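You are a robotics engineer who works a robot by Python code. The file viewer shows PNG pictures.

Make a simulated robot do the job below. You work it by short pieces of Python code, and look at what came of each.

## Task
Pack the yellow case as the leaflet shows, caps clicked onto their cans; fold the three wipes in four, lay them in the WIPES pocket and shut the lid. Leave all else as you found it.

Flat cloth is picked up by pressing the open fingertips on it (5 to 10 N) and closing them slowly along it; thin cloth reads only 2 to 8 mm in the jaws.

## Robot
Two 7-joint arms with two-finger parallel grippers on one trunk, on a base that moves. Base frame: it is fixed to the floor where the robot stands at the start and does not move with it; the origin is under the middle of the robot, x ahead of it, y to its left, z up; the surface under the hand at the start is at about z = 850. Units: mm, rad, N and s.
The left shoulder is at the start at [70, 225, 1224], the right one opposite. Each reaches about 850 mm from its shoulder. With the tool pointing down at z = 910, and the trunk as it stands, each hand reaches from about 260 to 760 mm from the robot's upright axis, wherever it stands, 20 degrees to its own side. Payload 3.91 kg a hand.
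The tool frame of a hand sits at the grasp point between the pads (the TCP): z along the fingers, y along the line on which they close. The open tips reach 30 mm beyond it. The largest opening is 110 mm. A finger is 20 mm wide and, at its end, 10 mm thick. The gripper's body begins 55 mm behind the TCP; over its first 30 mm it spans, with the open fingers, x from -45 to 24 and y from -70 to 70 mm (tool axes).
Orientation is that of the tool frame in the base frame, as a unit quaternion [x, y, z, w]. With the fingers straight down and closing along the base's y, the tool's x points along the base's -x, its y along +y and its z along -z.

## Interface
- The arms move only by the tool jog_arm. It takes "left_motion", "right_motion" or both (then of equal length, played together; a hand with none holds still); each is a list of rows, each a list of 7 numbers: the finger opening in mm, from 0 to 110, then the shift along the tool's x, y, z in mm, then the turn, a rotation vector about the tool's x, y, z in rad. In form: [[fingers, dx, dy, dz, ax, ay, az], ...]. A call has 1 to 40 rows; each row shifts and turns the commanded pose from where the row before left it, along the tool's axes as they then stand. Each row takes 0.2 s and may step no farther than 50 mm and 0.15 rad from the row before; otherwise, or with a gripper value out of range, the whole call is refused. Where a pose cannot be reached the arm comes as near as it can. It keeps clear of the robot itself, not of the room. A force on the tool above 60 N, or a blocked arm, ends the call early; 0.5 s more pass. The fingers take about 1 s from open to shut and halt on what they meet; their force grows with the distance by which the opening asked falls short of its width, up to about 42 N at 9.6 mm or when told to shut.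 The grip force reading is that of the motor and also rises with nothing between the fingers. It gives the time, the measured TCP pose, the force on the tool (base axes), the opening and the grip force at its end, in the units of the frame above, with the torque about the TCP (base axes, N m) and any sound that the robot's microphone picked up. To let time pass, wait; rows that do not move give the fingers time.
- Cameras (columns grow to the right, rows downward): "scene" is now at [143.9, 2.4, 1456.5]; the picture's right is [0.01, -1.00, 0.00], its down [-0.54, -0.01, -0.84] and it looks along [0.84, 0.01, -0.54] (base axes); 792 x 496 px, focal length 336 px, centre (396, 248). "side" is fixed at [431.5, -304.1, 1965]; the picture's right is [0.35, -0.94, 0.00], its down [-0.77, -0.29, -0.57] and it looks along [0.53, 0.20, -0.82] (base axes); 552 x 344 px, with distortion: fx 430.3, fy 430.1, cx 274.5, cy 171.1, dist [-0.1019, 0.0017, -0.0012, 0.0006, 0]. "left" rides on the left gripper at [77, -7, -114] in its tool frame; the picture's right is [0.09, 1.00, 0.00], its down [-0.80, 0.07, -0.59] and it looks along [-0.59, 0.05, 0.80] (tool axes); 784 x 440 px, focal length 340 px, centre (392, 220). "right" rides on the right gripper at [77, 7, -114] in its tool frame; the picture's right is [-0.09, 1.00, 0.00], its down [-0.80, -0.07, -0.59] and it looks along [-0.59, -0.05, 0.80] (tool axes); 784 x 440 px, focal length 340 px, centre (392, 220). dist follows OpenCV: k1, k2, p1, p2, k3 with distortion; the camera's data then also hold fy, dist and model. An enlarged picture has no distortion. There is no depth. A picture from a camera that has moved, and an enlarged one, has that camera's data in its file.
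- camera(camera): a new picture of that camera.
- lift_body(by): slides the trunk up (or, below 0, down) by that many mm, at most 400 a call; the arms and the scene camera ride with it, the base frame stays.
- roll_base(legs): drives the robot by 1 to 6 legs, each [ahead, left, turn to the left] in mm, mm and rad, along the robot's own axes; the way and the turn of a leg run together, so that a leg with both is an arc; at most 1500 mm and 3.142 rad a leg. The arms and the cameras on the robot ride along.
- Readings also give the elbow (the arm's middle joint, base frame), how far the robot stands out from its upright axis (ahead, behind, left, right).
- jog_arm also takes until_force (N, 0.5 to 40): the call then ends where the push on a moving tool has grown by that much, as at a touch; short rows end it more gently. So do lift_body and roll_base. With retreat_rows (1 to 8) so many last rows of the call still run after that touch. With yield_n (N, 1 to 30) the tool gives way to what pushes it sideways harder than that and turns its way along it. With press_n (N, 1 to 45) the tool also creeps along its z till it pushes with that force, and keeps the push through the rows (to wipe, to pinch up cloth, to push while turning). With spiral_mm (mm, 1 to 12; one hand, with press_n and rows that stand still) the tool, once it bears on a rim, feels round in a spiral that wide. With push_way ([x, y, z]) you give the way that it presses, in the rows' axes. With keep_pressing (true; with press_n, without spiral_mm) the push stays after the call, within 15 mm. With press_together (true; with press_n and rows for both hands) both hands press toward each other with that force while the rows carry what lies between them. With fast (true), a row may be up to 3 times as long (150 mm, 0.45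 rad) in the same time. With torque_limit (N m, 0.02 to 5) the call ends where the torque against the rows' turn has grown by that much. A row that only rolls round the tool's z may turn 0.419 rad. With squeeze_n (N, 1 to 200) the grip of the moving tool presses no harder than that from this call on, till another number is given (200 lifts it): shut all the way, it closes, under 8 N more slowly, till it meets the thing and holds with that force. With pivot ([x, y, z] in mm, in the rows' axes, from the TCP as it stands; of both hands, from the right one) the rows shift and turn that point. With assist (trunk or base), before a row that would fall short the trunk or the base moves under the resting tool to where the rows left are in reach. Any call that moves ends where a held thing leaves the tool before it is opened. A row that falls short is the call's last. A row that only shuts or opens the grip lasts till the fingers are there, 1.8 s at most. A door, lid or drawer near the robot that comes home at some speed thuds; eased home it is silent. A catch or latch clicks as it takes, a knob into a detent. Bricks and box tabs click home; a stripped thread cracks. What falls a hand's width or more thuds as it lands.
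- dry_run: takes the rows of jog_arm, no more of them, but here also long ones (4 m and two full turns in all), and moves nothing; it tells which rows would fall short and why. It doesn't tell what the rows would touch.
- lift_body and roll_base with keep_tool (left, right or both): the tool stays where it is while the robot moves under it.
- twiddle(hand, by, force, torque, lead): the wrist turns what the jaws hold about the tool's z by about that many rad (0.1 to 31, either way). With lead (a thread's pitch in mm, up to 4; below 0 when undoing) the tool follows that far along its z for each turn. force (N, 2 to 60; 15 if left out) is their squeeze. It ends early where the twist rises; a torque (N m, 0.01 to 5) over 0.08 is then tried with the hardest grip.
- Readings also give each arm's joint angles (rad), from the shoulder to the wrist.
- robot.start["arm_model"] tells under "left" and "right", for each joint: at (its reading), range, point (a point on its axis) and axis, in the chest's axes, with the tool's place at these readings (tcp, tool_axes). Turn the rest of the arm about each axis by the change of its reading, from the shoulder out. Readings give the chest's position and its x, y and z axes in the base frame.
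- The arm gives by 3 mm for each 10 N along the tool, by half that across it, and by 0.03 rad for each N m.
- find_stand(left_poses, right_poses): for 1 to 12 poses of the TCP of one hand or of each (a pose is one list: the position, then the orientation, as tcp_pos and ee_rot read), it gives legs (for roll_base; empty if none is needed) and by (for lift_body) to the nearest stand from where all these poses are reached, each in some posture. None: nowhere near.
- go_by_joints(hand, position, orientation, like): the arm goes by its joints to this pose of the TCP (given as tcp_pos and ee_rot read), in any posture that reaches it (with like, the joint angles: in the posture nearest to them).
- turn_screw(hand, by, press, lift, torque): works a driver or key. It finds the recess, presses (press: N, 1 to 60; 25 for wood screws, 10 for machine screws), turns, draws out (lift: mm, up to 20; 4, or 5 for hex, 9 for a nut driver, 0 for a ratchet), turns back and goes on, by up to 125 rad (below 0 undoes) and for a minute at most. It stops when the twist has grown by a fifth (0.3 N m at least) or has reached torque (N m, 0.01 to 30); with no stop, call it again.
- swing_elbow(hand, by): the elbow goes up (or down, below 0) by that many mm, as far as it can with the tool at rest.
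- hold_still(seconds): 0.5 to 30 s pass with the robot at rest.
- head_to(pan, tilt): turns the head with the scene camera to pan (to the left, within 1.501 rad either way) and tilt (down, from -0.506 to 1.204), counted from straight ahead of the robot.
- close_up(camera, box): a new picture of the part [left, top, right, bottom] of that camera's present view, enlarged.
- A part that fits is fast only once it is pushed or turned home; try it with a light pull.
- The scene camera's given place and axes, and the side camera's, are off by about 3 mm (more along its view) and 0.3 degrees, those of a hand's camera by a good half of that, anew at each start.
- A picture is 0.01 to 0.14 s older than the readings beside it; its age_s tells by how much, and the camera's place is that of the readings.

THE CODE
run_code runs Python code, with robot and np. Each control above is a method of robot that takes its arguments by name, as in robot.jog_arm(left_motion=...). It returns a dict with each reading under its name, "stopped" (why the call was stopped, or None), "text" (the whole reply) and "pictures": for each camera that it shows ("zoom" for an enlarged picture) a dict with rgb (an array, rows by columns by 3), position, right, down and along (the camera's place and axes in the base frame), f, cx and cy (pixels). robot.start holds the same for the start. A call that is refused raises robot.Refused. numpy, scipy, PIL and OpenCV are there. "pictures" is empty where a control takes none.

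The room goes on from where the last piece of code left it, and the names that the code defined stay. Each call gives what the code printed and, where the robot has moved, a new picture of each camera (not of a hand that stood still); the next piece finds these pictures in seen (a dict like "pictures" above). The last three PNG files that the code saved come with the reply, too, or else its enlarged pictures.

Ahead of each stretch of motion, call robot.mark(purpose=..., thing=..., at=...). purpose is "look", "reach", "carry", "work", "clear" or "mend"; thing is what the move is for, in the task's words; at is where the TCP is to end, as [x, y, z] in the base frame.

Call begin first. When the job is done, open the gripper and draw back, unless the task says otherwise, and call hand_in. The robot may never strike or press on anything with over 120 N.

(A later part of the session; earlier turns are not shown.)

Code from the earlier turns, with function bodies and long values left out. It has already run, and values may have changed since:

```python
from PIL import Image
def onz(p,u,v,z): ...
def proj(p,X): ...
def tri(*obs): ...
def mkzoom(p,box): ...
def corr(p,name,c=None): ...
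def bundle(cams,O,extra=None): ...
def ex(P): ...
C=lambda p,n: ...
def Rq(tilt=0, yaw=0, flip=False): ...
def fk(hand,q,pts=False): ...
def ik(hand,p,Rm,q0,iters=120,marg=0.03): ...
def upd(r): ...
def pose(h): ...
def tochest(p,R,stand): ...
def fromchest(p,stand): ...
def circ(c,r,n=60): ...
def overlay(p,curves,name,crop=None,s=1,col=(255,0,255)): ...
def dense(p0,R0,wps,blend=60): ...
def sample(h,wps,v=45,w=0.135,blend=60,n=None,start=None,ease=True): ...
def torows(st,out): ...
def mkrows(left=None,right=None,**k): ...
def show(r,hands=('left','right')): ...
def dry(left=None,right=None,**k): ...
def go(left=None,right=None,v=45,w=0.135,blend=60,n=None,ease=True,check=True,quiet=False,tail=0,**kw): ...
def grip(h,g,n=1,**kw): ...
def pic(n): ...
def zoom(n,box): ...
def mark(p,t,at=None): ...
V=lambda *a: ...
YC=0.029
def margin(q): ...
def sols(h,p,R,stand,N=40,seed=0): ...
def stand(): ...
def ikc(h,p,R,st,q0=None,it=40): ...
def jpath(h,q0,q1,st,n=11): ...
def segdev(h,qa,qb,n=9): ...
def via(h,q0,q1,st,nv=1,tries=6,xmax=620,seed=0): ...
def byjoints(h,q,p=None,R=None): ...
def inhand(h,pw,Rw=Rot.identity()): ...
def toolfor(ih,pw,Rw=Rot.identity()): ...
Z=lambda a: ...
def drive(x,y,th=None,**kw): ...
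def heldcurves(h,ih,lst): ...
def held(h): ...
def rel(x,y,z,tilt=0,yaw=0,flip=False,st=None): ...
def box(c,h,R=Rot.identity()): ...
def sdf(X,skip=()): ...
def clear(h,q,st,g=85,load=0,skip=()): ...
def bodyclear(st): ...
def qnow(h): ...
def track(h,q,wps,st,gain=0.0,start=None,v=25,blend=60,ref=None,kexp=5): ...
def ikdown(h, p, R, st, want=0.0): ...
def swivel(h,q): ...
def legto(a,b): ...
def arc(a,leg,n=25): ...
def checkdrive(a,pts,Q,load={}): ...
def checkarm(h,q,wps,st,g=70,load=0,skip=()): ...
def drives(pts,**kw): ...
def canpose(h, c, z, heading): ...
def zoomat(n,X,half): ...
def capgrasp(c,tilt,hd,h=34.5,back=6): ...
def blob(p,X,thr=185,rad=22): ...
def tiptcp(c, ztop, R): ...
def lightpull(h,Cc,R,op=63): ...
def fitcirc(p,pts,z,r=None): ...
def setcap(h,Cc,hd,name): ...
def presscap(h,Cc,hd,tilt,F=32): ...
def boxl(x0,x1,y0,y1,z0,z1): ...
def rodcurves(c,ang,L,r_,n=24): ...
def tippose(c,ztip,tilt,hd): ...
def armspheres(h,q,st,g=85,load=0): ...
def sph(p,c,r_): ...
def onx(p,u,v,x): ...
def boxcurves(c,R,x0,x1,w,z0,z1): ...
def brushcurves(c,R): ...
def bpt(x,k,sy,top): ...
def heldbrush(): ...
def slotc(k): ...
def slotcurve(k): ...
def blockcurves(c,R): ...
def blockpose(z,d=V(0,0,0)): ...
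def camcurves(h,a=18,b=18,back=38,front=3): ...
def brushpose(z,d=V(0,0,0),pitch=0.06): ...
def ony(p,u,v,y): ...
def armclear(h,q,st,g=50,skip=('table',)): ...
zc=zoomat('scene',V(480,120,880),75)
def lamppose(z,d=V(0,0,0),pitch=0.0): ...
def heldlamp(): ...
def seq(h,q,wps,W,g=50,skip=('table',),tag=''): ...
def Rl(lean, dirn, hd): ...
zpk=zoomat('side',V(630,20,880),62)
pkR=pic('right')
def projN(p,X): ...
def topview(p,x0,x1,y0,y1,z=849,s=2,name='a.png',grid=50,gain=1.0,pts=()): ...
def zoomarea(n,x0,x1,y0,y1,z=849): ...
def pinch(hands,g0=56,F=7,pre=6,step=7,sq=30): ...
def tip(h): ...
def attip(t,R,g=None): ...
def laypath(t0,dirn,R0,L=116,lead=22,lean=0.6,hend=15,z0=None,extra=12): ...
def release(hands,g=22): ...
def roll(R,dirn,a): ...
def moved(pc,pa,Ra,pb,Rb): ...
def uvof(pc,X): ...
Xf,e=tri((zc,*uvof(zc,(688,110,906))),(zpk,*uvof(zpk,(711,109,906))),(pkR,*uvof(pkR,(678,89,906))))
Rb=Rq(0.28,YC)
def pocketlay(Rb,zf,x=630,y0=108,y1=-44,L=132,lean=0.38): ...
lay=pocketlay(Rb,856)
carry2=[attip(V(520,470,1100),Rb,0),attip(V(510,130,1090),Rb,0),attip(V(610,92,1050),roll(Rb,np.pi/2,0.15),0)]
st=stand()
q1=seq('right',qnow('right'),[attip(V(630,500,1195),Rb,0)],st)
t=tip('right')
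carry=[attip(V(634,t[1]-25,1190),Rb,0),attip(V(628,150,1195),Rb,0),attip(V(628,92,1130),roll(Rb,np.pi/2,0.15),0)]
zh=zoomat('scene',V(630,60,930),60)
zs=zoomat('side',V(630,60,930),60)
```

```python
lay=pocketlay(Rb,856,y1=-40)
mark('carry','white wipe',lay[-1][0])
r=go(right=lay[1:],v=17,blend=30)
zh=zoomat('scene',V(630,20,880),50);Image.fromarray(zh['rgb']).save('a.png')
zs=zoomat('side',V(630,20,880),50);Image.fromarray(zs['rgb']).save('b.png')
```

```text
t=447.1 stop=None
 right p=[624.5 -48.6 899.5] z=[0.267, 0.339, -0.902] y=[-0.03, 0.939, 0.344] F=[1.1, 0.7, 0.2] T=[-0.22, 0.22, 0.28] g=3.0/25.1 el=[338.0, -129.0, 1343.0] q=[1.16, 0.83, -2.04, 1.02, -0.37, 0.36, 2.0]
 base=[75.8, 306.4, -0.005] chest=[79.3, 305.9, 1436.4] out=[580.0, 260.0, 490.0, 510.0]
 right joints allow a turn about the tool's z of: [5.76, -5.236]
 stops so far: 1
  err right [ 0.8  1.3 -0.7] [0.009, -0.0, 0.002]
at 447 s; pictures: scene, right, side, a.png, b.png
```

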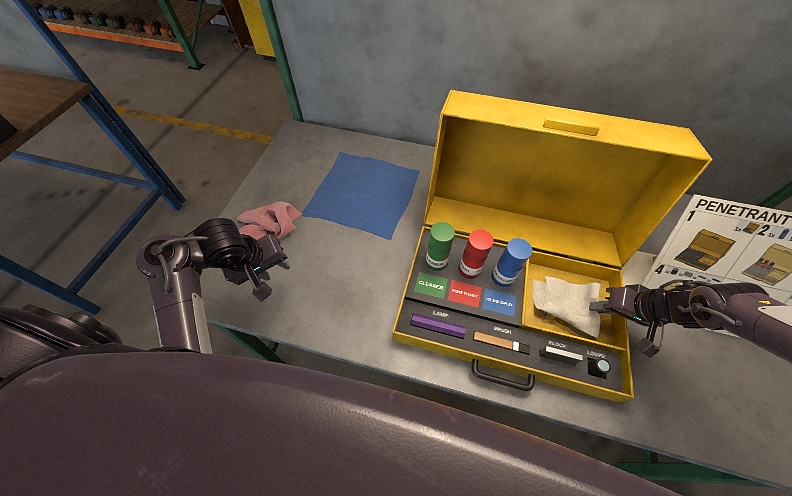

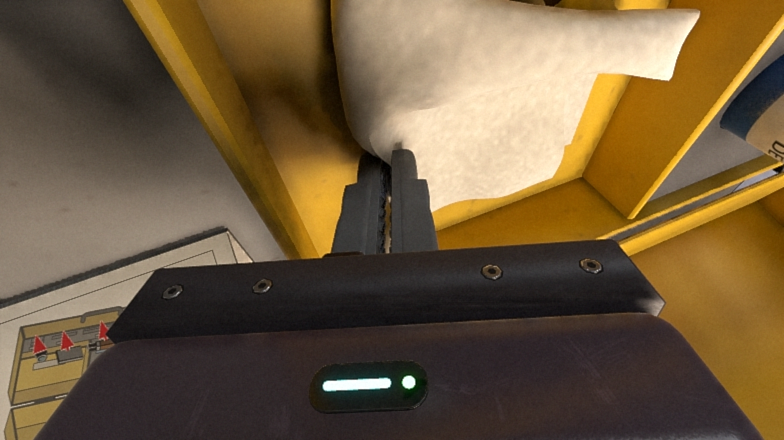

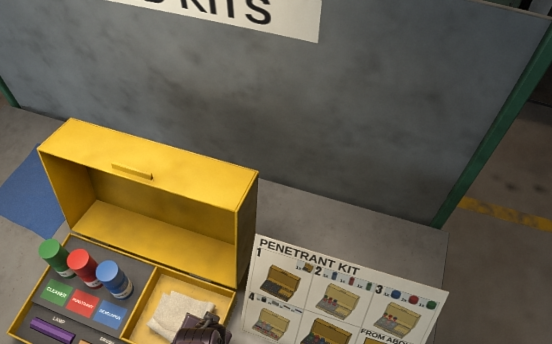

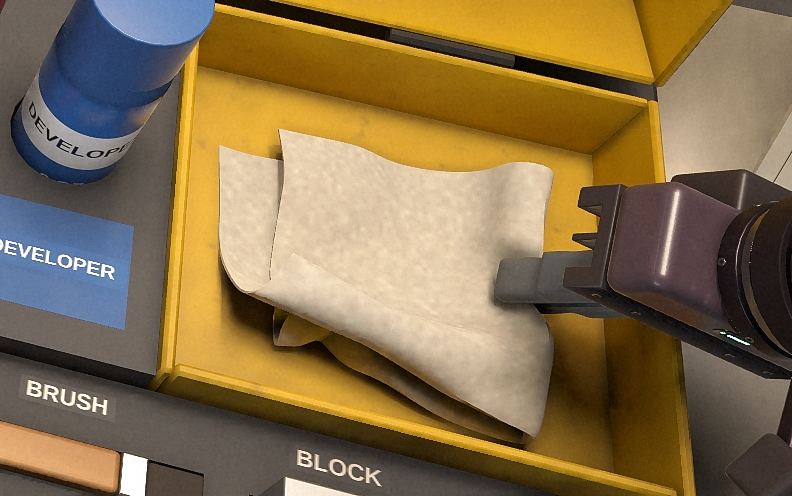

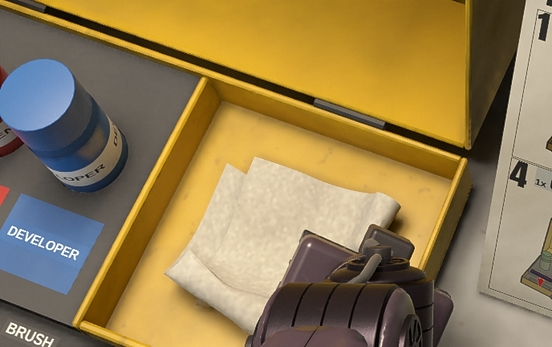

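```python
p,R=pose('right')
mark('clear','white wipe',V(540,-20,1060))
r=release(['right'],16)
wr=[(p+V(0,-10,14),R,16),(p+V(-5,-14,60),R,16),(V(540,-60,1040),Rq(0.3,0.2),40)]
print(dry(right=wr,v=22,blend=15))
r=go(right=wr,v=22,blend=15)
zh=zoomat('scene',V(630,20,880),50);Image.fromarray(zh['rgb']).save('a.png')
zs=zoomat('side',V(630,20,880),50);Image.fromarray(zs['rgb']).save('b.png')
topview(zs,500,760,-120,160,z=862,name='c.png')
```

```text
every row is in reach
t=451.0 stop=None
 right p=[ 538.9  -59.4 1039.2] z=[0.292, 0.058, -0.955] y=[-0.193, 0.981, 0.001] F=[0.6, -0.5, -2.5] T=[0.07, -0.06, 0.12] g=40.0/0.0 el=[242.0, -203.0, 1429.0] q=[1.62, 1.3, -2.12, 1.83, -0.78, -0.2, 1.83]
 base=[75.8, 306.4, -0.005] chest=[78.4, 305.5, 1434.6] out=[490.0, 260.0, 490.0, 580.0]
 right joints allow a turn about the tool's z of: [1.222, -4.887]
 stops so far: 1
  err right [-1.1  0.6 -0.8] [0.001, -0.002, -0.005]
at 451 s; pictures: scene, right, side, a.png, b.png, c.png
```

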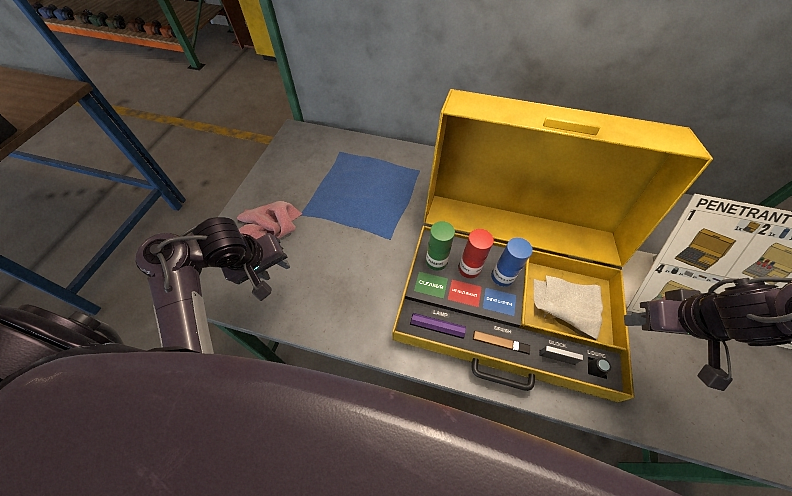

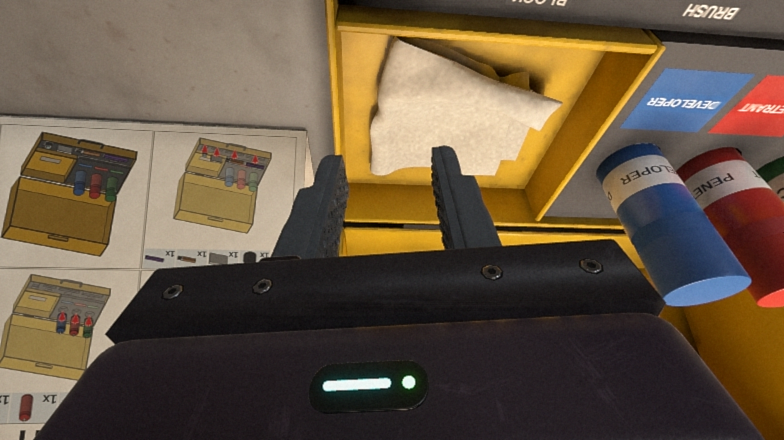

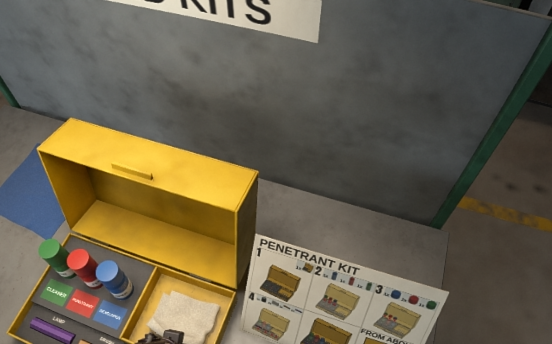

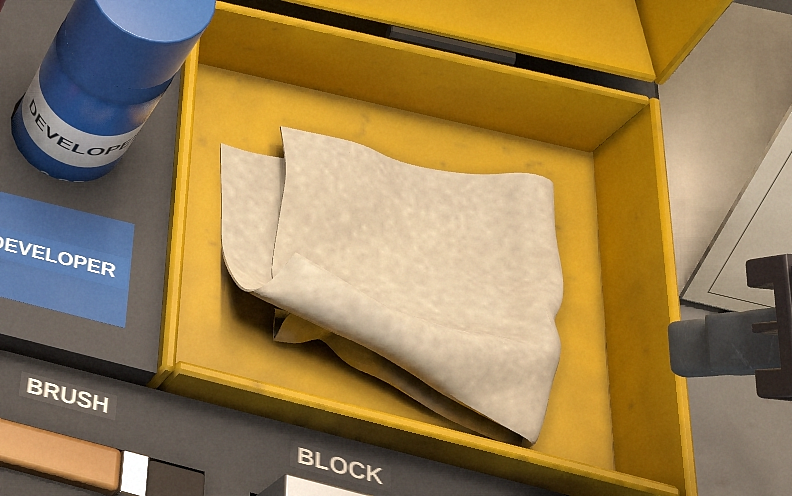

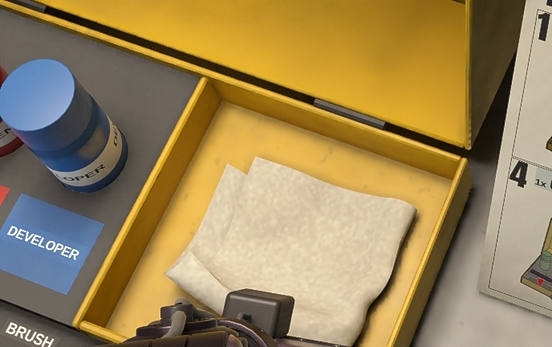

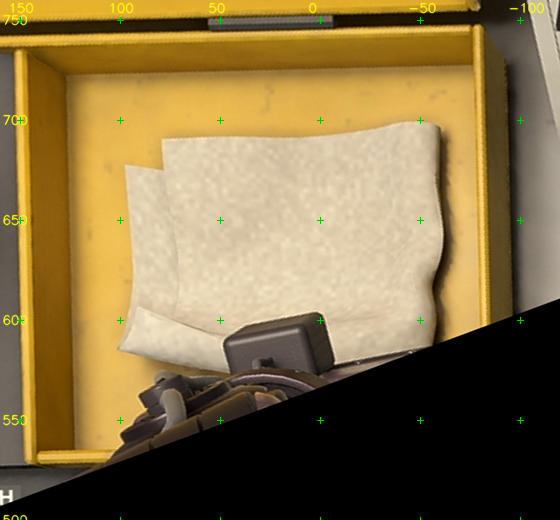

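```python
prr=pic('right')
print('upper crease end',tri((zh,243,293),(zs,166,271),(prr,562,101)))
print('tube top',tri((zh,295,252),(zs,187,249)))
print('UL',tri((zh,281,127),(zs,256,157)));print('LL',tri((zh,221,144),(zs,228,163)))
print('centre corner',tri((zh,533,445),(prr,393,37)));print('spine far',tri((zh,552,178),(zs,416,209)))
print('lower crease end',tri((zh,275,343),(prr,530,72)))
zr=zoom('right',[350,10,590,200]);Image.fromarray(zr['rgb']).save('a.png')
zz=zoomarea('scene',660,1020,440,830);topview(zz,660,1020,440,830,z=851,name='b.png')
zz=zoomarea('scene',480,760,720,1000);topview(zz,480,760,720,1000,z=860,s=2.5,name='c.png')
```

```text
upper crease end (array([583.8,  92.4, 883.7]), [1.1, 1.0, 0.4])
tube top (array([599.7,  77.8, 906.3]), [1.0, 1.0])
UL (array([688.5,  76.1, 869.8]), [0.1, 0.1])
LL (array([679.8, 100.2, 853.8]), [0.4, 0.4])
centre corner (array([558.4, -51.1, 859.1]), [0.1, 0.1])
spine far (array([697.9, -58.5, 868.1]), [2.5, 2.5])
lower crease end (array([574.9,  67.2, 858.5]), [0.7, 0.7])
at 451 s; pictures: a.png, b.png, c.png
```

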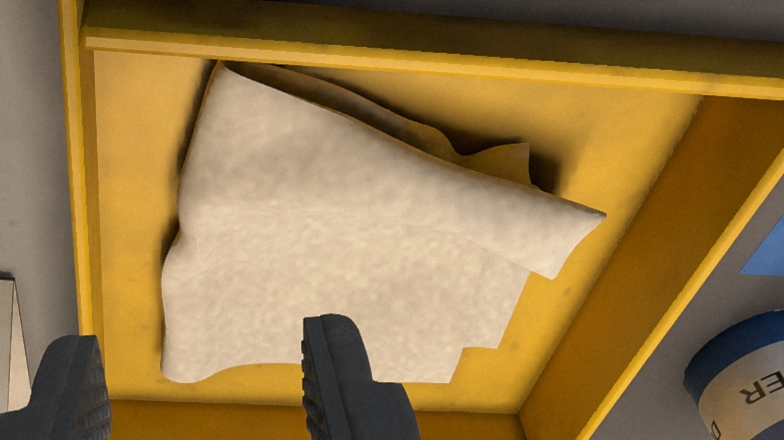

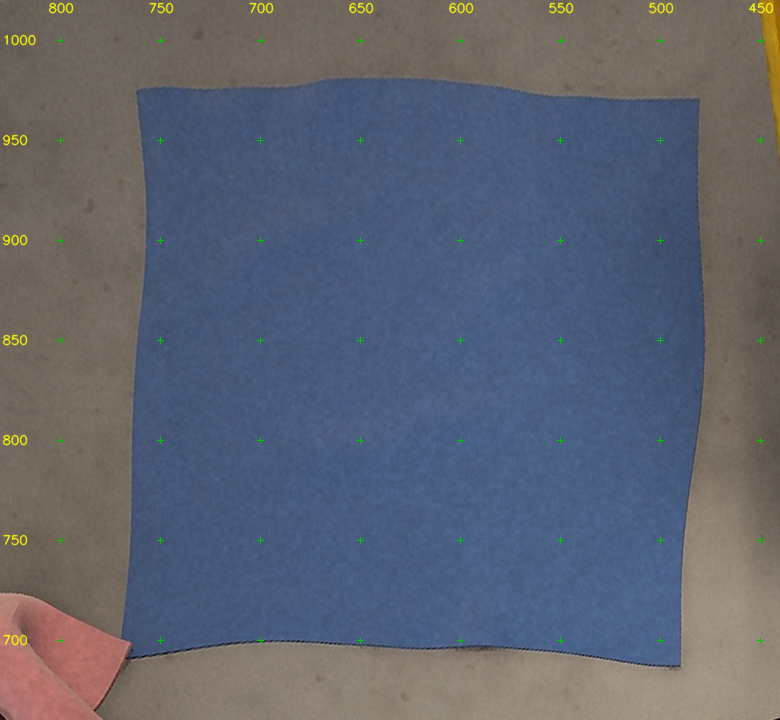

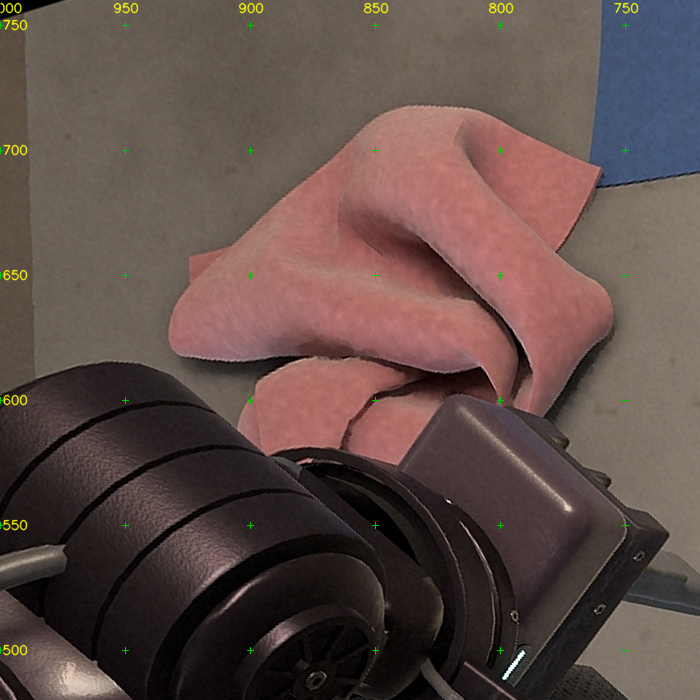

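```python
st=stand();ql=qnow('left');qr=qnow('right')
RB=Rq(0,-np.pi/2-0.02)
pT=rel(440,-230,1130)[0];RT=Rl(0.45,0,-1.0)
q0=ikdown('right',pT,RT,st,0.25);print(pT,np.round(q0,2).tolist(),margin(q0),swivel('right',q0))
print(segdev('right',qr,q0,11)[:3],min(clear('right',qr+(q0-qr)*t,st,60) for t in np.linspace(0,1,15)))
for Wd in [(235,670,0,1435),(235,670,0,1385),(200,670,0,1385),(200,680,0,1340),(260,680,0,1435)]:
    print(Wd);W=(Wd[0],Wd[1],np.radians(Wd[2]),Wd[3])
    checkdrive((st[0],st[1],st[2],Wd[3]),[Wd[:3]],{'left':ql,'right':q0})
    for h,q,y,x in(('left',ql,737,835),('right',q0,505,829)):
        seq(h,q,[(V(x-30,y+20,1000),RB),(V(x,y,950),RB),(V(x,y,880),RB),(V(x-30,y+10,960),RB),(V(x-130,y+15,1025),RB),(V(x-40,y+15,950),RB),(V(x+25,y+15,890),roll(RB,np.pi,0.3)),(V(x+50,y+15,930),roll(RB,np.pi,0.3))],W,g=56)
```

```text
[ 514.6   74.2 1130. ] [-0.13, 0.24, -0.22, 2.27, 0.74, -1.68, 0.58] 0.2445280642512726 0.24227684722224024
(np.float64(236.80441503766755), np.float64(667.7370467849298), np.float64(2.42957512090627)) (27, 'cans', 23)
(235, 670, 0, 1435)
 to (235, 670) leg [158.29, 364.0, 0.0] body (273, 'table') {'left': (98, 'table', 23), 'right': (53, 'cans', 20)}
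    left worst 53.3 (160, 'board', 9) m 0.05 sw -0.07 [0.9, -0.2, -0.07, 0.33, 0.0, -1.48, -1.39]
    right worst 41.5 (36, 'lid', 9) m 0.05 sw 3.12 [1.04, -0.1, -0.02, 0.08, 0.0, -1.39, 1.69]
(235, 670, 0, 1385)
 to (235, 670) leg [158.29, 364.0, 0.0] body (225, 'table') {'left': (48, 'table', 23), 'right': (3, 'cans', 20)}
    left worst 37.8 (139, 'board', 9) m 0.05 sw 3.08 [1.11, -0.21, -0.03, 0.08, 0.0, -1.46, -1.38]
    right worst 21.6 (36, 'lid', 9) m 0.05 sw -0.04 [0.97, -0.1, -0.03, 0.33, 0.0, -1.58, 1.7]
(200, 670, 0, 1385)
 to (200, 670) leg [123.29, 363.91, 0.0] body (238, 'table') {'left': (48, 'table', 23), 'right': (5, 'cans', 20)}
    left worst 63.9 (161, 'board', 17) m 0.05 sw 3.08 [1.13, -0.21, -0.03, 0.08, 0.0, -1.45, -1.39]
    right worst 47.9 (36, 'lid', 9) m 0.06 sw -0.04 [0.99, -0.1, -0.03, 0.33, 0.0, -1.57, 1.69]
(200, 680, 0, 1340)
 to (200, 680) leg [123.27, 373.91, 0.0] body (197, 'table') {'left': (3, 'table', 23), 'right': (-7, 'cans', 23)}
    left worst 50.3 (160, 'board', 9) m 0.05 sw -0.07 [1.05, -0.22, -0.05, 0.34, -0.0, -1.63, -1.37]
    right worst 33.9 (36, 'lid', 9) m 0.05 sw -0.03 [1.05, -0.09, -0.02, 0.33, 0.0, -1.64, 1.68]
(260, 680, 0, 1435)
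 to (260, 680) leg [183.27, 374.06, 0.0] body (267, 'table') {'left': (98, 'table', 23), 'right': (42, 'lid', 23)}
    left worst 37.1 (142, 'board', 9) m 0.05 sw -0.08 [0.89, -0.22, -0.08, 0.33, 0.0, -1.49, -1.37]
    right worst 20.2 (36, 'lid', 9) m 0.09 sw -0.03 [0.89, -0.09, -0.04, 0.34, -0.0, -1.5, 1.68]
at 451 s; pictures: none, as the robot has not moved
```

```python
Wd=(85,720,0)
checkdrive(stand(),[Wd],{'left':qnow('left'),'right':qnow('right')})
zpk1=zoomat('scene',V(630,850,860),40)
mark('reach','pink wipe',V(680,770,880))
r=drives([Wd])
zpk2=zoomat('scene',V(620,850,860),44);Image.fromarray(zpk2['rgb']).save('a.png')
topview(zpk2,480,760,720,1000,z=855,s=2.5,name='b.png')
```

```text
to (85, 720) leg [8.17, 413.62, 0.0] body (336, 'table') {'left': (98, 'table', 23), 'right': (28, 'cans', 20)}
t=454.2 stop=None
 left p=[ 457.2 1098.9  984.3] z=[0.296, 0.002, -0.955] y=[-0.691, 0.691, -0.213] F=[1.0, -0.7, 2.6] T=[0.2, 0.3, 0.08] g=39.6/0.0 el=[132.0, 955.0, 1135.0] q=[-0.1, 0.02, 0.74, 1.83, -1.46, -1.28, 1.55]
 right p=[ 550.2  352.4 1039.4] z=[0.29, 0.062, -0.955] y=[-0.217, 0.976, -0.003] F=[0.0, 0.7, -1.3] T=[-0.2, -0.1, 0.04] g=40.0/0.0 el=[256.0, 203.0, 1429.0] q=[1.62, 1.29, -2.12, 1.83, -0.78, -0.2, 1.82]
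 base=[79.9, 708.8, 0.017] chest=[84.1, 709.7, 1434.6] out=[490.0, 260.0, 490.0, 580.0]
 stops so far: 1
at 454 s; pictures: scene, right, left, side, a.png, b.png
```

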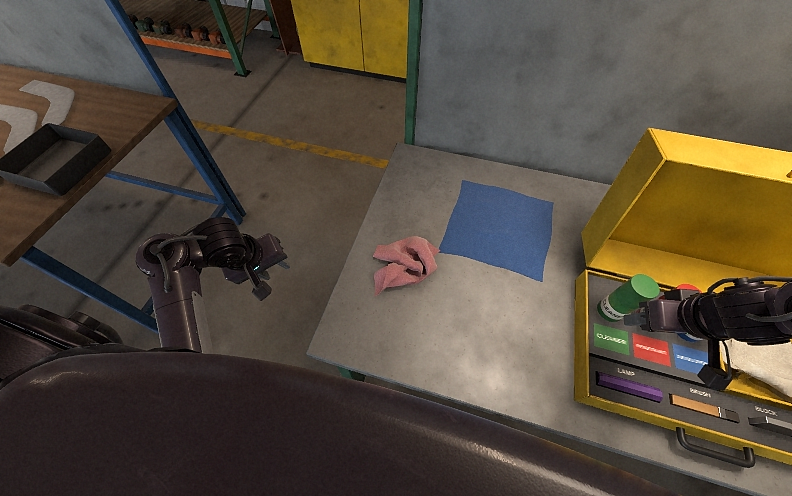

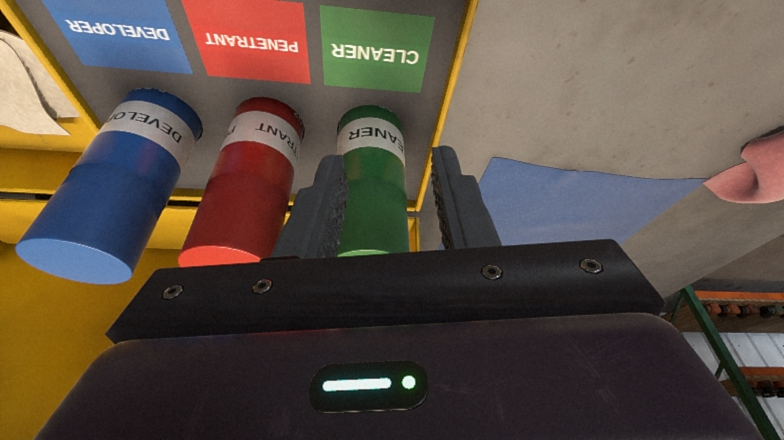

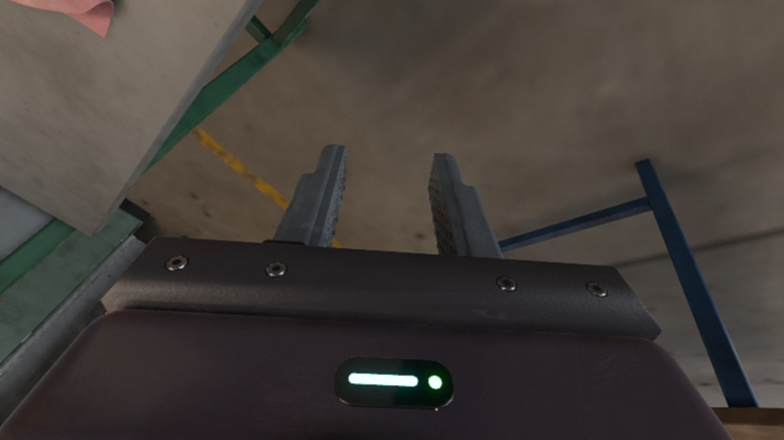

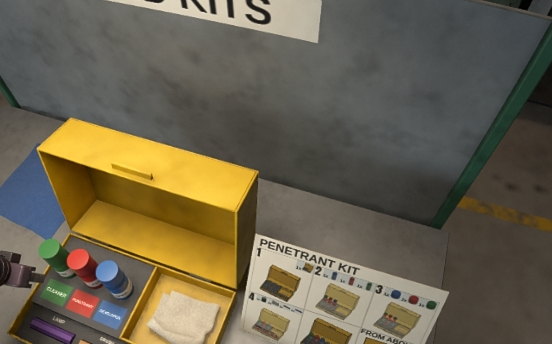

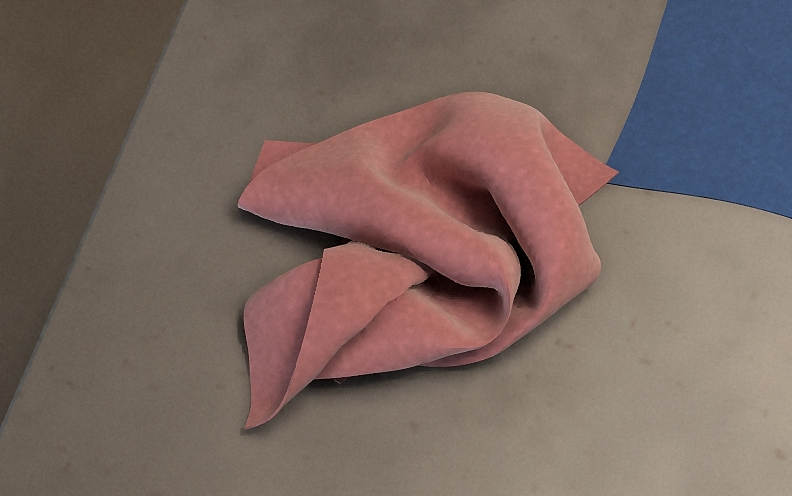

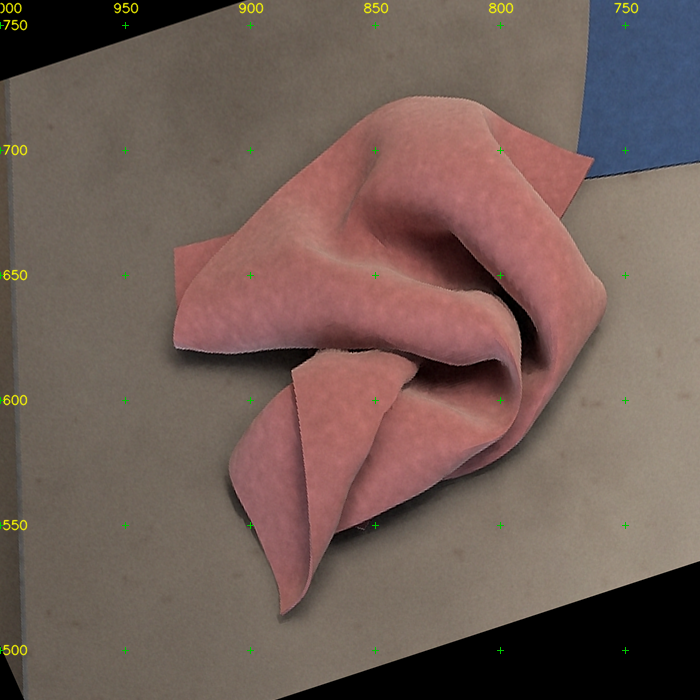

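```python
Image.fromarray(np.clip(pkR['rgb'][0:160,560:784].astype(float)*2.5,0,255).astype(np.uint8)).resize((896,640),Image.LANCZOS).save('a.png')
s_=(42.2,-0.8,0.237)
for uv in[(745,42),(760,5),(742,90),(600,105),(655,125)]:
    print(uv,[np.round(Z(-s_[2]).apply(onz(pkR,*uv,z)-[s_[0],s_[1],0])).tolist() for z in(150,250,350)])
st=stand();RB=Rq(0,-np.pi/2-0.02)
q=[float(x) for x in RB.as_quat()]
print(robot.find_stand(left_poses=[[835,737,878]+q],right_poses=[[829,505,878]+q])['text'][:400])
for Wd in [(255,665,0,1435),(240,665,0,1400),(220,665,0,1360),(200,665,0,1320)]:
    W=(Wd[0],Wd[1],0,Wd[3]);o=[]
    for h,y,x in(('left',737,835),('right',505,829)):
        qq=ikdown(h,V(x,y,878),RB,W,0.15);o.append(None if qq is None else np.round(qq,2).tolist())
    print(Wd,o)
```

```text
(745, 42) [[-116.0, 123.0, 150.0], [-66.0, 91.0, 250.0], [-17.0, 59.0, 350.0]]
(760, 5) [[-122.0, 53.0, 150.0], [-71.0, 27.0, 250.0], [-21.0, 2.0, 350.0]]
(742, 90) [[-139.0, 234.0, 150.0], [-88.0, 191.0, 250.0], [-36.0, 148.0, 350.0]]
(600, 105) [[157.0, 220.0, 150.0], [179.0, 178.0, 250.0], [201.0, 136.0, 350.0]]
(655, 125) [[23.0, 298.0, 150.0], [59.0, 248.0, 250.0], [94.0, 198.0, 350.0]]
legs: [[225.0, -75.0, 0.0]]
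by: -200.0
(255, 665, 0, 1435) [[0.64, -0.15, -0.28, 0.57, -0.16, -1.22, -1.12], [0.51, -0.01, -0.15, 0.79, -0.25, -1.29, 1.97]]
(240, 665, 0, 1400) [[0.66, -0.13, -0.27, 0.65, -0.25, -1.31, -1.05], [0.55, -0.0, -0.13, 0.84, -0.34, -1.37, 2.04]]
(220, 665, 0, 1360) [[0.71, -0.14, -0.23, 0.68, -0.26, -1.39, -1.07], [0.61, -0.01, -0.1, 0.85, -0.43, -1.45, 2.11]]
(200, 665, 0, 1320) [[0.79, -0.15, -0.2, 0.66, -0.34, -1.46, -1.01], [0.7, -0.02, -0.06, 0.83, -0.53, -1.52, 2.18]]
at 454 s; pictures: scene, side, a.png
```

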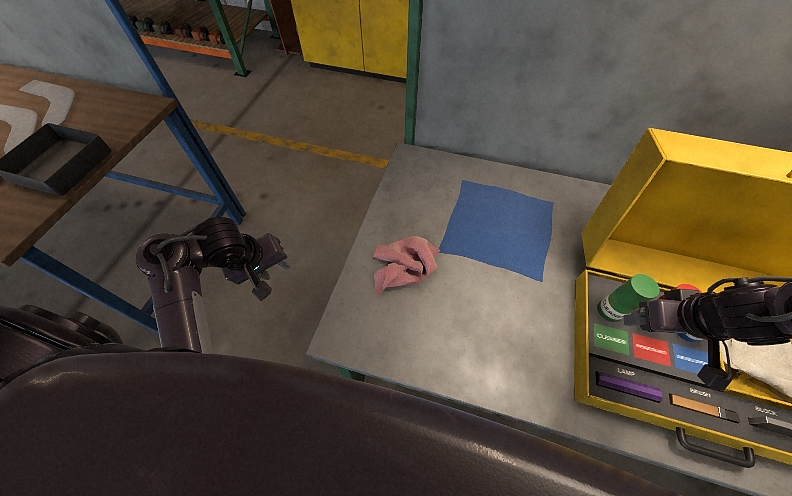

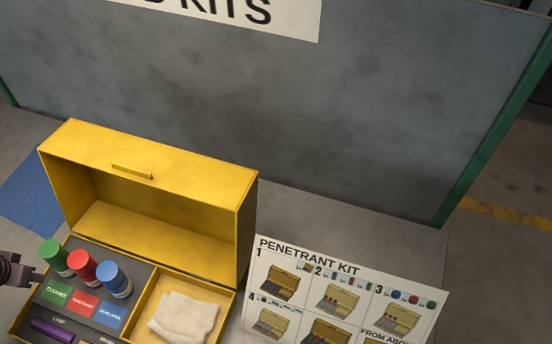

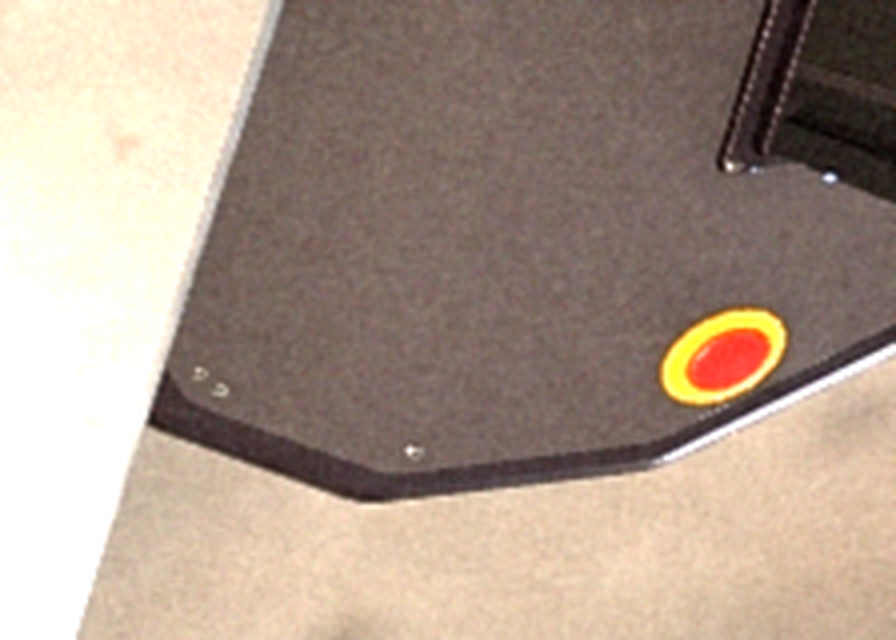

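```python
pl_=pic('left');Image.fromarray(np.clip(zoom('left',[60,0,360,260])['rgb']*1.8,0,255).astype(np.uint8)).save('a.png')
for uv in[(305,35),(275,60),(140,205),(150,235)]: print(uv,onz(pl_,*uv,0),onz(pl_,*uv,40))
st=stand();ql=qnow('left');qr=qnow('right')
for tgt in [(rel(450,-150,1040)[0],Rl(0.25,0,-1.2)),(rel(430,-130,1020)[0],Rl(0.2,0,-1.4))]:
    pT,RT=tgt
    q0=ikdown('right',pT,RT,st,0.2);print(pT,np.round(q0,2).tolist(),margin(q0),swivel('right',q0))
    dev,L,A,Ts=segdev('right',qr,q0,11);print(dev,L,A,min(clear('right',qr+(q0-qr)*t,st,60) for t in np.linspace(0,1,15)));print(np.round([fromchest(t,st) for t in Ts]).tolist())
    print(dry(right=[(pT,RT)]));seq('right',qr,[(pT,RT)],st)
```

```text
(305, 35) [1054.6 1000.1    0. ] [1029.5 1001.5   40. ]
(275, 60) [1212.9  986.3    0. ] [1181.9  988.3   40. ]
(140, 205) [2747.4  986.3    0. ] [2659.6  988.3   40. ]
(150, 235) [3050.2 1153.     0. ] [2951.1 1148.8   40. ]
[ 532.4  566.5 1040. ] [-0.03, 0.19, -0.44, 1.96, 0.58, -1.65, 1.1] 0.3561502086151951 0.1909377568922774
191.85881227980823 556.473215945975 2.389037179807369 (-11, 'cans', 20)
[[554.0, 356.0, 1042.0], [601.0, 422.0, 1050.0], [632.0, 498.0, 1064.0], [649.0, 569.0, 1084.0], [656.0, 626.0, 1109.0], [658.0, 660.0, 1132.0], [655.0, 669.0, 1146.0], [647.0, 656.0, 1143.0], [627.0, 629.0, 1122.0], [589.0, 596.0, 1084.0], [532.0, 566.0, 1040.0]]
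right hand would fall short: row 9, 10, 11, 12 (row 9: joint 5, 7 at its end (1 is at the shoulder); short by 17.0 mm and 0.105 rad; another posture of the arm reaches the last pose; with assist the robot looks for a place from which the rows are in reach)
    right worst 27.5 (32, 'cans', 20) m 0.05 sw 0.41 [0.12, 0.29, -0.25, 1.83, -1.42, -1.35, 2.95]
[ 512.   586.1 1020. ] [-0.04, 0.2, -0.52, 1.94, 0.64, -1.65, 1.33] 0.35355750451346446 0.19758459749717117
186.74291620166304 536.5936484854931 2.4669570884934093 (-12, 'cans', 20)
[[554.0, 356.0, 1042.0], [599.0, 420.0, 1047.0], [629.0, 493.0, 1057.0], [645.0, 563.0, 1073.0], [651.0, 620.0, 1093.0], [651.0, 655.0, 1112.0], [646.0, 667.0, 1122.0], [634.0, 658.0, 1117.0], [611.0, 636.0, 1096.0], [571.0, 610.0, 1060.0], [512.0, 586.0, 1020.0]]
right hand would fall short: row 9, 10, 11, 12, 13, 14 (row 9: joint 5, 7 at its end (1 is at the shoulder); short by 8.0 mm and 0.052 rad; another posture of the arm reaches the last pose; with assist the robot looks for a place from which the rows are in reach)
    right worst 25.6 (33, 'cans', 20) m 0.05 sw -0.23 [-0.01, -0.21, 0.09, 1.83, -1.39, -1.76, 2.67]
at 454 s; pictures: scene, side, a.png
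```

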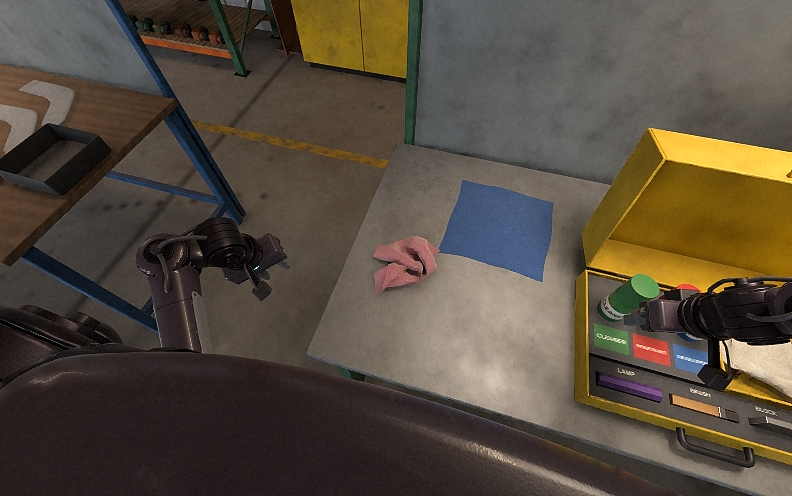

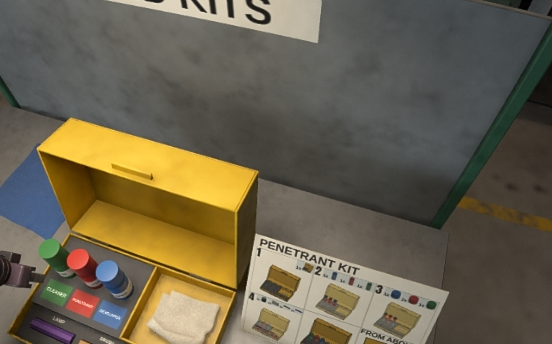

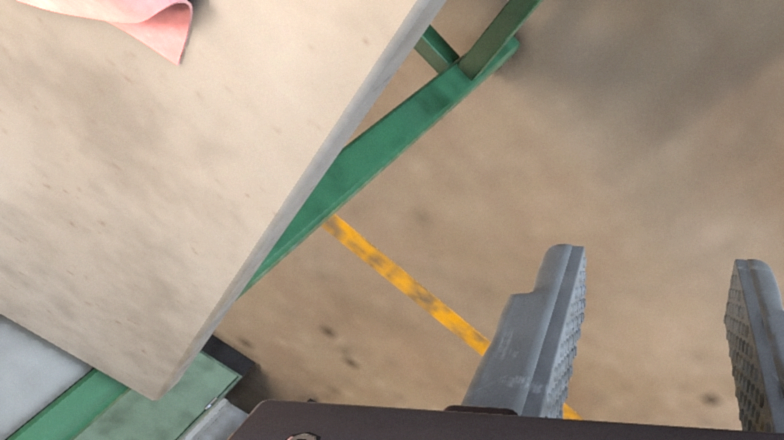

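```python
wl=[(rel(440,200,1010)[0],Rl(0.2,0,-1.3),56)]
wr=[(V(500,560,1040),Rl(0.28,0,-0.1),56)]
a=seq('left',ql,wl,st);b=seq('right',qr,wr,st);print(dry(left=wl,right=wr))
pT,RT=rel(450,-125,1030)[0],Rl(0.2,0,-1.4)
q0=ikdown('right',pT,RT,st,0.2);print(pT,np.round(q0,2).tolist(),margin(q0),swivel('right',q0))
dev,L,A,Ts=segdev('right',b,q0,11);print(dev,L,A,min(clear('right',b+(q0-b)*t,st,60) for t in np.linspace(0,1,15)));print(np.round([fromchest(t,st) for t in Ts]).tolist())
Wd=(280,640,0);W=checkdrive(st,[Wd],{'left':a,'right':q0})
for h,q,y,x in(('left',a,737,835),('right',q0,505,829)):
    seq(h,q,[(V(x-10,y+10,960),RB),(V(x,y,880),RB),(V(x-10,y,960),RB),(V(x-60,y,1025),RB)],W,g=56)
```

```text
left worst 0.2 (481, 'case', 12) m 0.05 sw -0.22 [0.03, -0.19, 0.3, 1.81, -1.42, -1.7, -0.23]
    right worst 0.0 (35, 'cans', 20) m 0.12 sw 1.9 [1.5, 0.77, -2.0, 2.04, -1.06, -0.52, 2.88]
every row is in reach
[ 532.   591.5 1030. ] [0.04, 0.18, -0.52, 1.89, 0.63, -1.69, 1.33] 0.32159801246083863 0.19986486135711565
244.83578285484847 583.3073171740236 2.2336096482398555 (144, 'table', 20)
[[500.0, 560.0, 1040.0], [515.0, 644.0, 1050.0], [527.0, 715.0, 1074.0], [542.0, 765.0, 1108.0], [561.0, 790.0, 1141.0], [583.0, 790.0, 1164.0], [602.0, 767.0, 1171.0], [612.0, 728.0, 1157.0], [606.0, 681.0, 1125.0], [580.0, 633.0, 1080.0], [532.0, 591.0, 1030.0]]
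 to (280, 640) leg [199.51, -70.5, -0.02] body (263, 'table') {'left': (121, 'table', 20), 'right': (66, 'lid', 14)}
    left worst 0.2 (199, 'board', 17) m 0.05 sw -0.31 [0.32, -0.33, 0.18, 1.42, -1.24, -1.96, -0.44]
    right worst 0.0 (36, 'lid', 9) m 0.15 sw 0.16 [0.24, 0.09, -0.44, 1.61, 0.67, -1.86, 1.36]
at 454 s; pictures: scene, side
```

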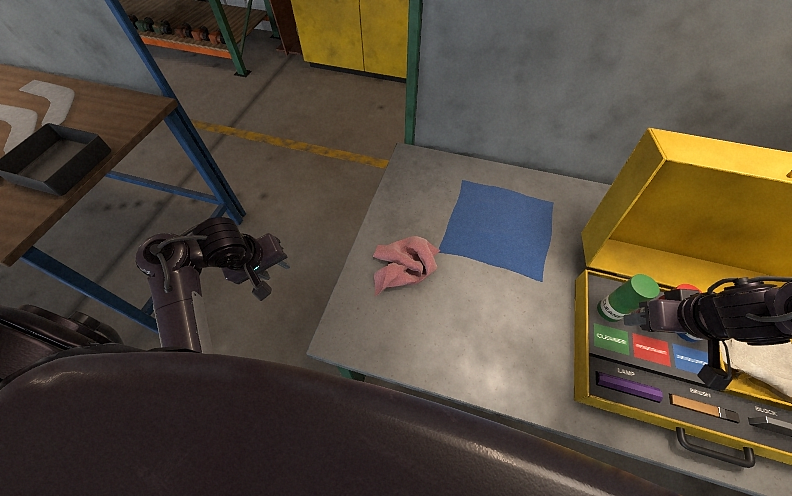

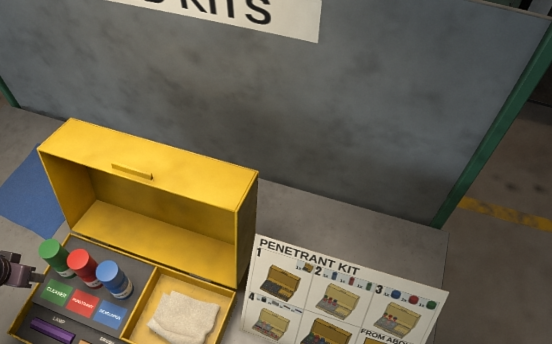

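```python
def selfmotion(h,q,st,sgn,N=120,step=0.06):
    T0,R0=fk(h,q);out=[q];prev=None
    for k in range(N):
        T,R_,Ps,Ax=fk(h,q,True);J=np.vstack([np.cross(Ax,T-Ps).T/300,Ax.T]);n=np.linalg.svd(J)[2][-1]
        if prev is None:
            dz=fk(h,q+0.01*n,True)[2][3][2]-Ps[3][2];n=n*np.sign(dz)*sgn
        elif n@prev<0:n=-n
        prev=n;q2,e,a=ik(h,T0,R0,q+step*n,20,0.02)
        if e>1 or np.linalg.norm(q2-q)<0.3*step:break
        q=q2;out.append(q)
    return out
for nm,q in [('now',qr)]+[(f'lean{l}',track('right',qr,[(V(520,540,1040),Rl(l,0.1,0.0))],st)[0][-1]) for l in(0.3,0.5,0.7)]:
    Q=selfmotion('right',q,st,-1);print(nm)
    for x in Q[::8]+[Q[-1]]: print('   ',np.round(x,2).tolist(),round(fromchest(fk('right',x,True)[2][3],st)[2]),round(swivel('right',x),2))
pT,RT=rel(440,200,1010)[0],Rl(0.2,0,-1.3)
qL=ikdown('left',pT,RT,st,0.2);print(np.round(qL,2).tolist(),segdev('left',ql,qL,11)[:3])
for h,q,y,x in(('left',qL,737,835),):
    seq(h,q,[(V(x-10,y+10,960),RB),(V(x,y,880),RB),(V(x-10,y,960),RB),(V(x-60,y,1025),RB)],W,g=56)
```

```text
now
    [1.62, 1.29, -2.12, 1.83, -0.78, -0.2, 1.82] 1429 1.99
    [1.32, 1.33, -1.76, 1.82, -0.86, -0.24, 1.77] 1408 1.89
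    [1.01, 1.33, -1.4, 1.81, -0.92, -0.28, 1.73] 1389 1.8
    [0.71, 1.3, -1.04, 1.8, -0.99, -0.32, 1.68] 1368 1.7
    [0.43, 1.23, -0.68, 1.79, -1.08, -0.38, 1.61] 1340 1.58
    [0.2, 1.09, -0.34, 1.76, -1.21, -0.5, 1.52] 1297 1.37
    [0.1, 0.86, -0.05, 1.73, -1.39, -0.67, 1.41] 1241 1.07
    [0.09, 0.8, 0.02, 1.72, -1.44, -0.73, 1.38] 1228 0.99
lean0.3
    [1.52, 0.85, -2.02, 2.01, -0.96, -0.49, 2.64] 1415 1.92
    [1.24, 0.91, -1.69, 1.99, -1.1, -0.57, 2.55] 1368 1.71
    [0.96, 0.91, -1.34, 1.97, -1.23, -0.67, 2.46] 1324 1.51
    [0.68, 0.85, -1.0, 1.95, -1.37, -0.77, 2.38] 1278 1.29
    [0.55, 0.79, -0.82, 1.94, -1.45, -0.84, 2.33] 1252 1.16
lean0.5
    [1.46, 0.94, -2.06, 2.11, -0.74, -0.75, 2.5] 1404 1.86
    [1.17, 1.01, -1.73, 2.1, -0.82, -0.8, 2.38] 1363 1.66
    [0.86, 1.02, -1.38, 2.09, -0.89, -0.86, 2.26] 1326 1.49
    [0.57, 0.98, -1.04, 2.09, -0.94, -0.92, 2.13] 1288 1.31
    [0.29, 0.88, -0.72, 2.08, -0.99, -1.0, 1.97] 1247 1.09
    [0.06, 0.71, -0.43, 2.08, -1.01, -1.1, 1.73] 1203 0.83
    [-0.11, 0.51, -0.23, 2.09, -0.93, -1.19, 1.42] 1170 0.56
    [-0.22, 0.35, -0.14, 2.11, -0.72, -1.26, 1.05] 1154 0.35
    [-0.28, 0.23, -0.12, 2.12, -0.43, -1.29, 0.69] 1148 0.21
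    [-0.32, 0.15, -0.15, 2.13, -0.11, -1.3, 0.35] 1146 0.11
    [-0.33, 0.06, -0.19, 2.13, 0.21, -1.3, 0.0] 1145 0.02
    [-0.32, -0.04, -0.22, 2.12, 0.52, -1.28, -0.35] 1144 -0.1
    [-0.29, -0.18, -0.2, 2.1, 0.79, -1.24, -0.71] 1147 -0.25
    [-0.26, -0.38, -0.13, 2.08, 0.96, -1.17, -1.07] 1161 -0.48
    [-0.26, -0.38, -0.13, 2.08, 0.96, -1.17, -1.07] 1161 -0.48
lean0.7
    [1.37, 1.03, -2.17, 2.16, -0.23, -0.95, 2.1] 1391 1.79
    [1.07, 1.1, -1.85, 2.16, -0.22, -0.96, 1.92] 1358 1.61
    [0.76, 1.13, -1.52, 2.16, -0.2, -0.98, 1.76] 1329 1.46
    [0.45, 1.1, -1.2, 2.16, -0.18, -0.99, 1.6] 1301 1.32
    [0.15, 1.03, -0.88, 2.16, -0.15, -1.0, 1.4] 1270 1.14
    [-0.1, 0.88, -0.61, 2.16, -0.1, -1.01, 1.15] 1234 0.92
    [-0.28, 0.66, -0.41, 2.17, -0.03, -1.02, 0.83] 1197 0.65
    [-0.39, 0.4, -0.28, 2.17, 0.05, -1.02, 0.47] 1169 0.35
    [-0.45, 0.11, -0.18, 2.16, 0.12, -1.01, 0.11] 1157 0.05
    [-0.48, -0.18, -0.09, 2.16, 0.18, -0.99, -0.25] 1164 -0.27
    [-0.48, -0.37, -0.03, 2.16, 0.21, -0.97, -0.47] 1178 -0.47
[0.0, 0.17, -0.42, 1.85, 1.2, -1.66, -2.07] (np.float64(89.56326975266902), np.float64(277.40678017893754), np.float64(2.156711578659195))
    left worst 0.1 (199, 'board', 17) m 0.08 sw 0.27 [0.4, 0.08, -0.69, 1.45, 1.13, -1.92, -2.06]
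at 454 s; pictures: none, as the robot has not moved
```

```python
def ikneutral(h,p,R,st,q5=0.0):
    q=ikdown(h,p,R,st,0.1)
    if q is None:return None
    Q=selfmotion(h,q,st,1,40,0.05)+selfmotion(h,q,st,-1,40,0.05)
    return min(Q,key=lambda x:abs(x[4]-q5)+0.5*abs(swivel(h,x)))
wr=[(V(530,530,1040),Rl(0.55,0.1,-0.2),56)]
b=seq('right',qr,wr,st)
pT,RT=rel(450,190,1010)[0],Rl(0.2,0,-1.35)
qL=ikneutral('left',pT,RT,st,0.3);print(np.round(qL,2).tolist(),segdev('left',ql,qL,11)[:3],min(clear('left',ql+(qL-ql)*t,st,60) for t in np.linspace(0,1,15)))
seq('left',qL,[(V(825,747,960),RB),(V(835,737,880),RB),(V(825,737,960),RB),(V(775,737,1025),RB)],W,g=56)
mark('reach','blue wipe',V(829,505,880))
r=go(right=wr,v=40)
r=upd(robot.swing_elbow(hand='right',by=-270));show(r,['right'])
mark('reach','blue wipe',V(835,737,880))
r=byjoints('left',qL,pT,RT)
checkdrive(stand(),[Wd],{'left':qnow('left'),'right':qnow('right')})
seq('right',qnow('right'),[(V(815,520,970),RB),(V(829,505,880),RB),(V(820,505,960),RB),(V(770,505,1025),RB)],W,g=56)
```

```text
right worst 0.0 (32, 'cans', 20) m 0.41 sw 1.84 [1.43, 0.99, -2.06, 2.1, -0.63, -0.77, 2.58]
[-0.1, 0.07, -0.2, 1.91, 0.3, -1.6, -1.46] (np.float64(53.05926978231412), np.float64(240.41397308007208), np.float64(2.1820094054117622)) (122, 'table', 20)
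    left worst 0.0 (199, 'board', 17) m 0.19 sw 0.05 [0.23, -0.03, -0.37, 1.58, 0.24, -1.82, -1.46]
t=456.3 stop=None
 right p=[ 530.2  529.9 1039.8] z=[0.523, 0.05, -0.851] y=[0.155, 0.976, 0.153] F=[0.7, 0.2, -2.4] T=[-0.11, 0.04, -0.03] g=56.0/0.0 el=[334.0, 248.0, 1400.0] q=[1.43, 0.98, -2.05, 2.1, -0.63, -0.78, 2.58]
 base=[79.9, 708.8, 0.017] chest=[84.3, 709.9, 1435.0] out=[480.0, 260.0, 490.0, 540.0]
 right joints allow a turn about the tool's z of: [0.524, -5.76]
 stops so far: 1
  err right [ 0.2 -0.1 -0.2] [-0.002, -0.004, -0.001]
t=459.3 stop=None
 right p=[ 530.1  530.4 1039.9] z=[0.52, 0.053, -0.853] y=[0.153, 0.976, 0.154] F=[1.5, 0.2, -1.8] T=[-0.07, 0.02, 0.12] g=56.0/0.1 el=[124.0, 356.0, 1165.0] q=[-0.19, 0.46, -0.18, 2.09, -0.65, -1.17, 1.29]
 base=[79.9, 708.8, 0.015] chest=[82.7, 710.8, 1434.4] out=[480.0, 260.0, 490.0, 420.0]
 right hand out of reach, approached as far as the arm can: row 1
 stops so far: 1
t=463.8 stop=None
 left p=[ 526.7  906.7 1009.9] z=[0.196, -0.001, -0.981] y=[0.958, 0.216, 0.191] F=[0.1, -1.6, -0.9] T=[0.38, 0.16, 0.09] g=39.6/0.0 el=[137.0, 952.0, 1135.0] q=[-0.1, 0.07, -0.19, 1.91, 0.31, -1.6, -1.47]
 base=[79.9, 708.8, 0.017] chest=[83.6, 709.2, 1434.8] out=[500.0, 260.0, 300.0, 430.0]
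 stops so far: 1
 to (280, 640) leg [199.51, -70.5, -0.02] body (263, 'table') {'left': (124, 'table', 20), 'right': (3, 'lid', 20)}
    right worst 0.1 (11, 'lid', 20) m 0.18 sw -0.02 [0.16, -0.05, -0.17, 1.65, -0.1, -1.83, 1.87]
at 464 s; pictures: scene, right, left, side
```

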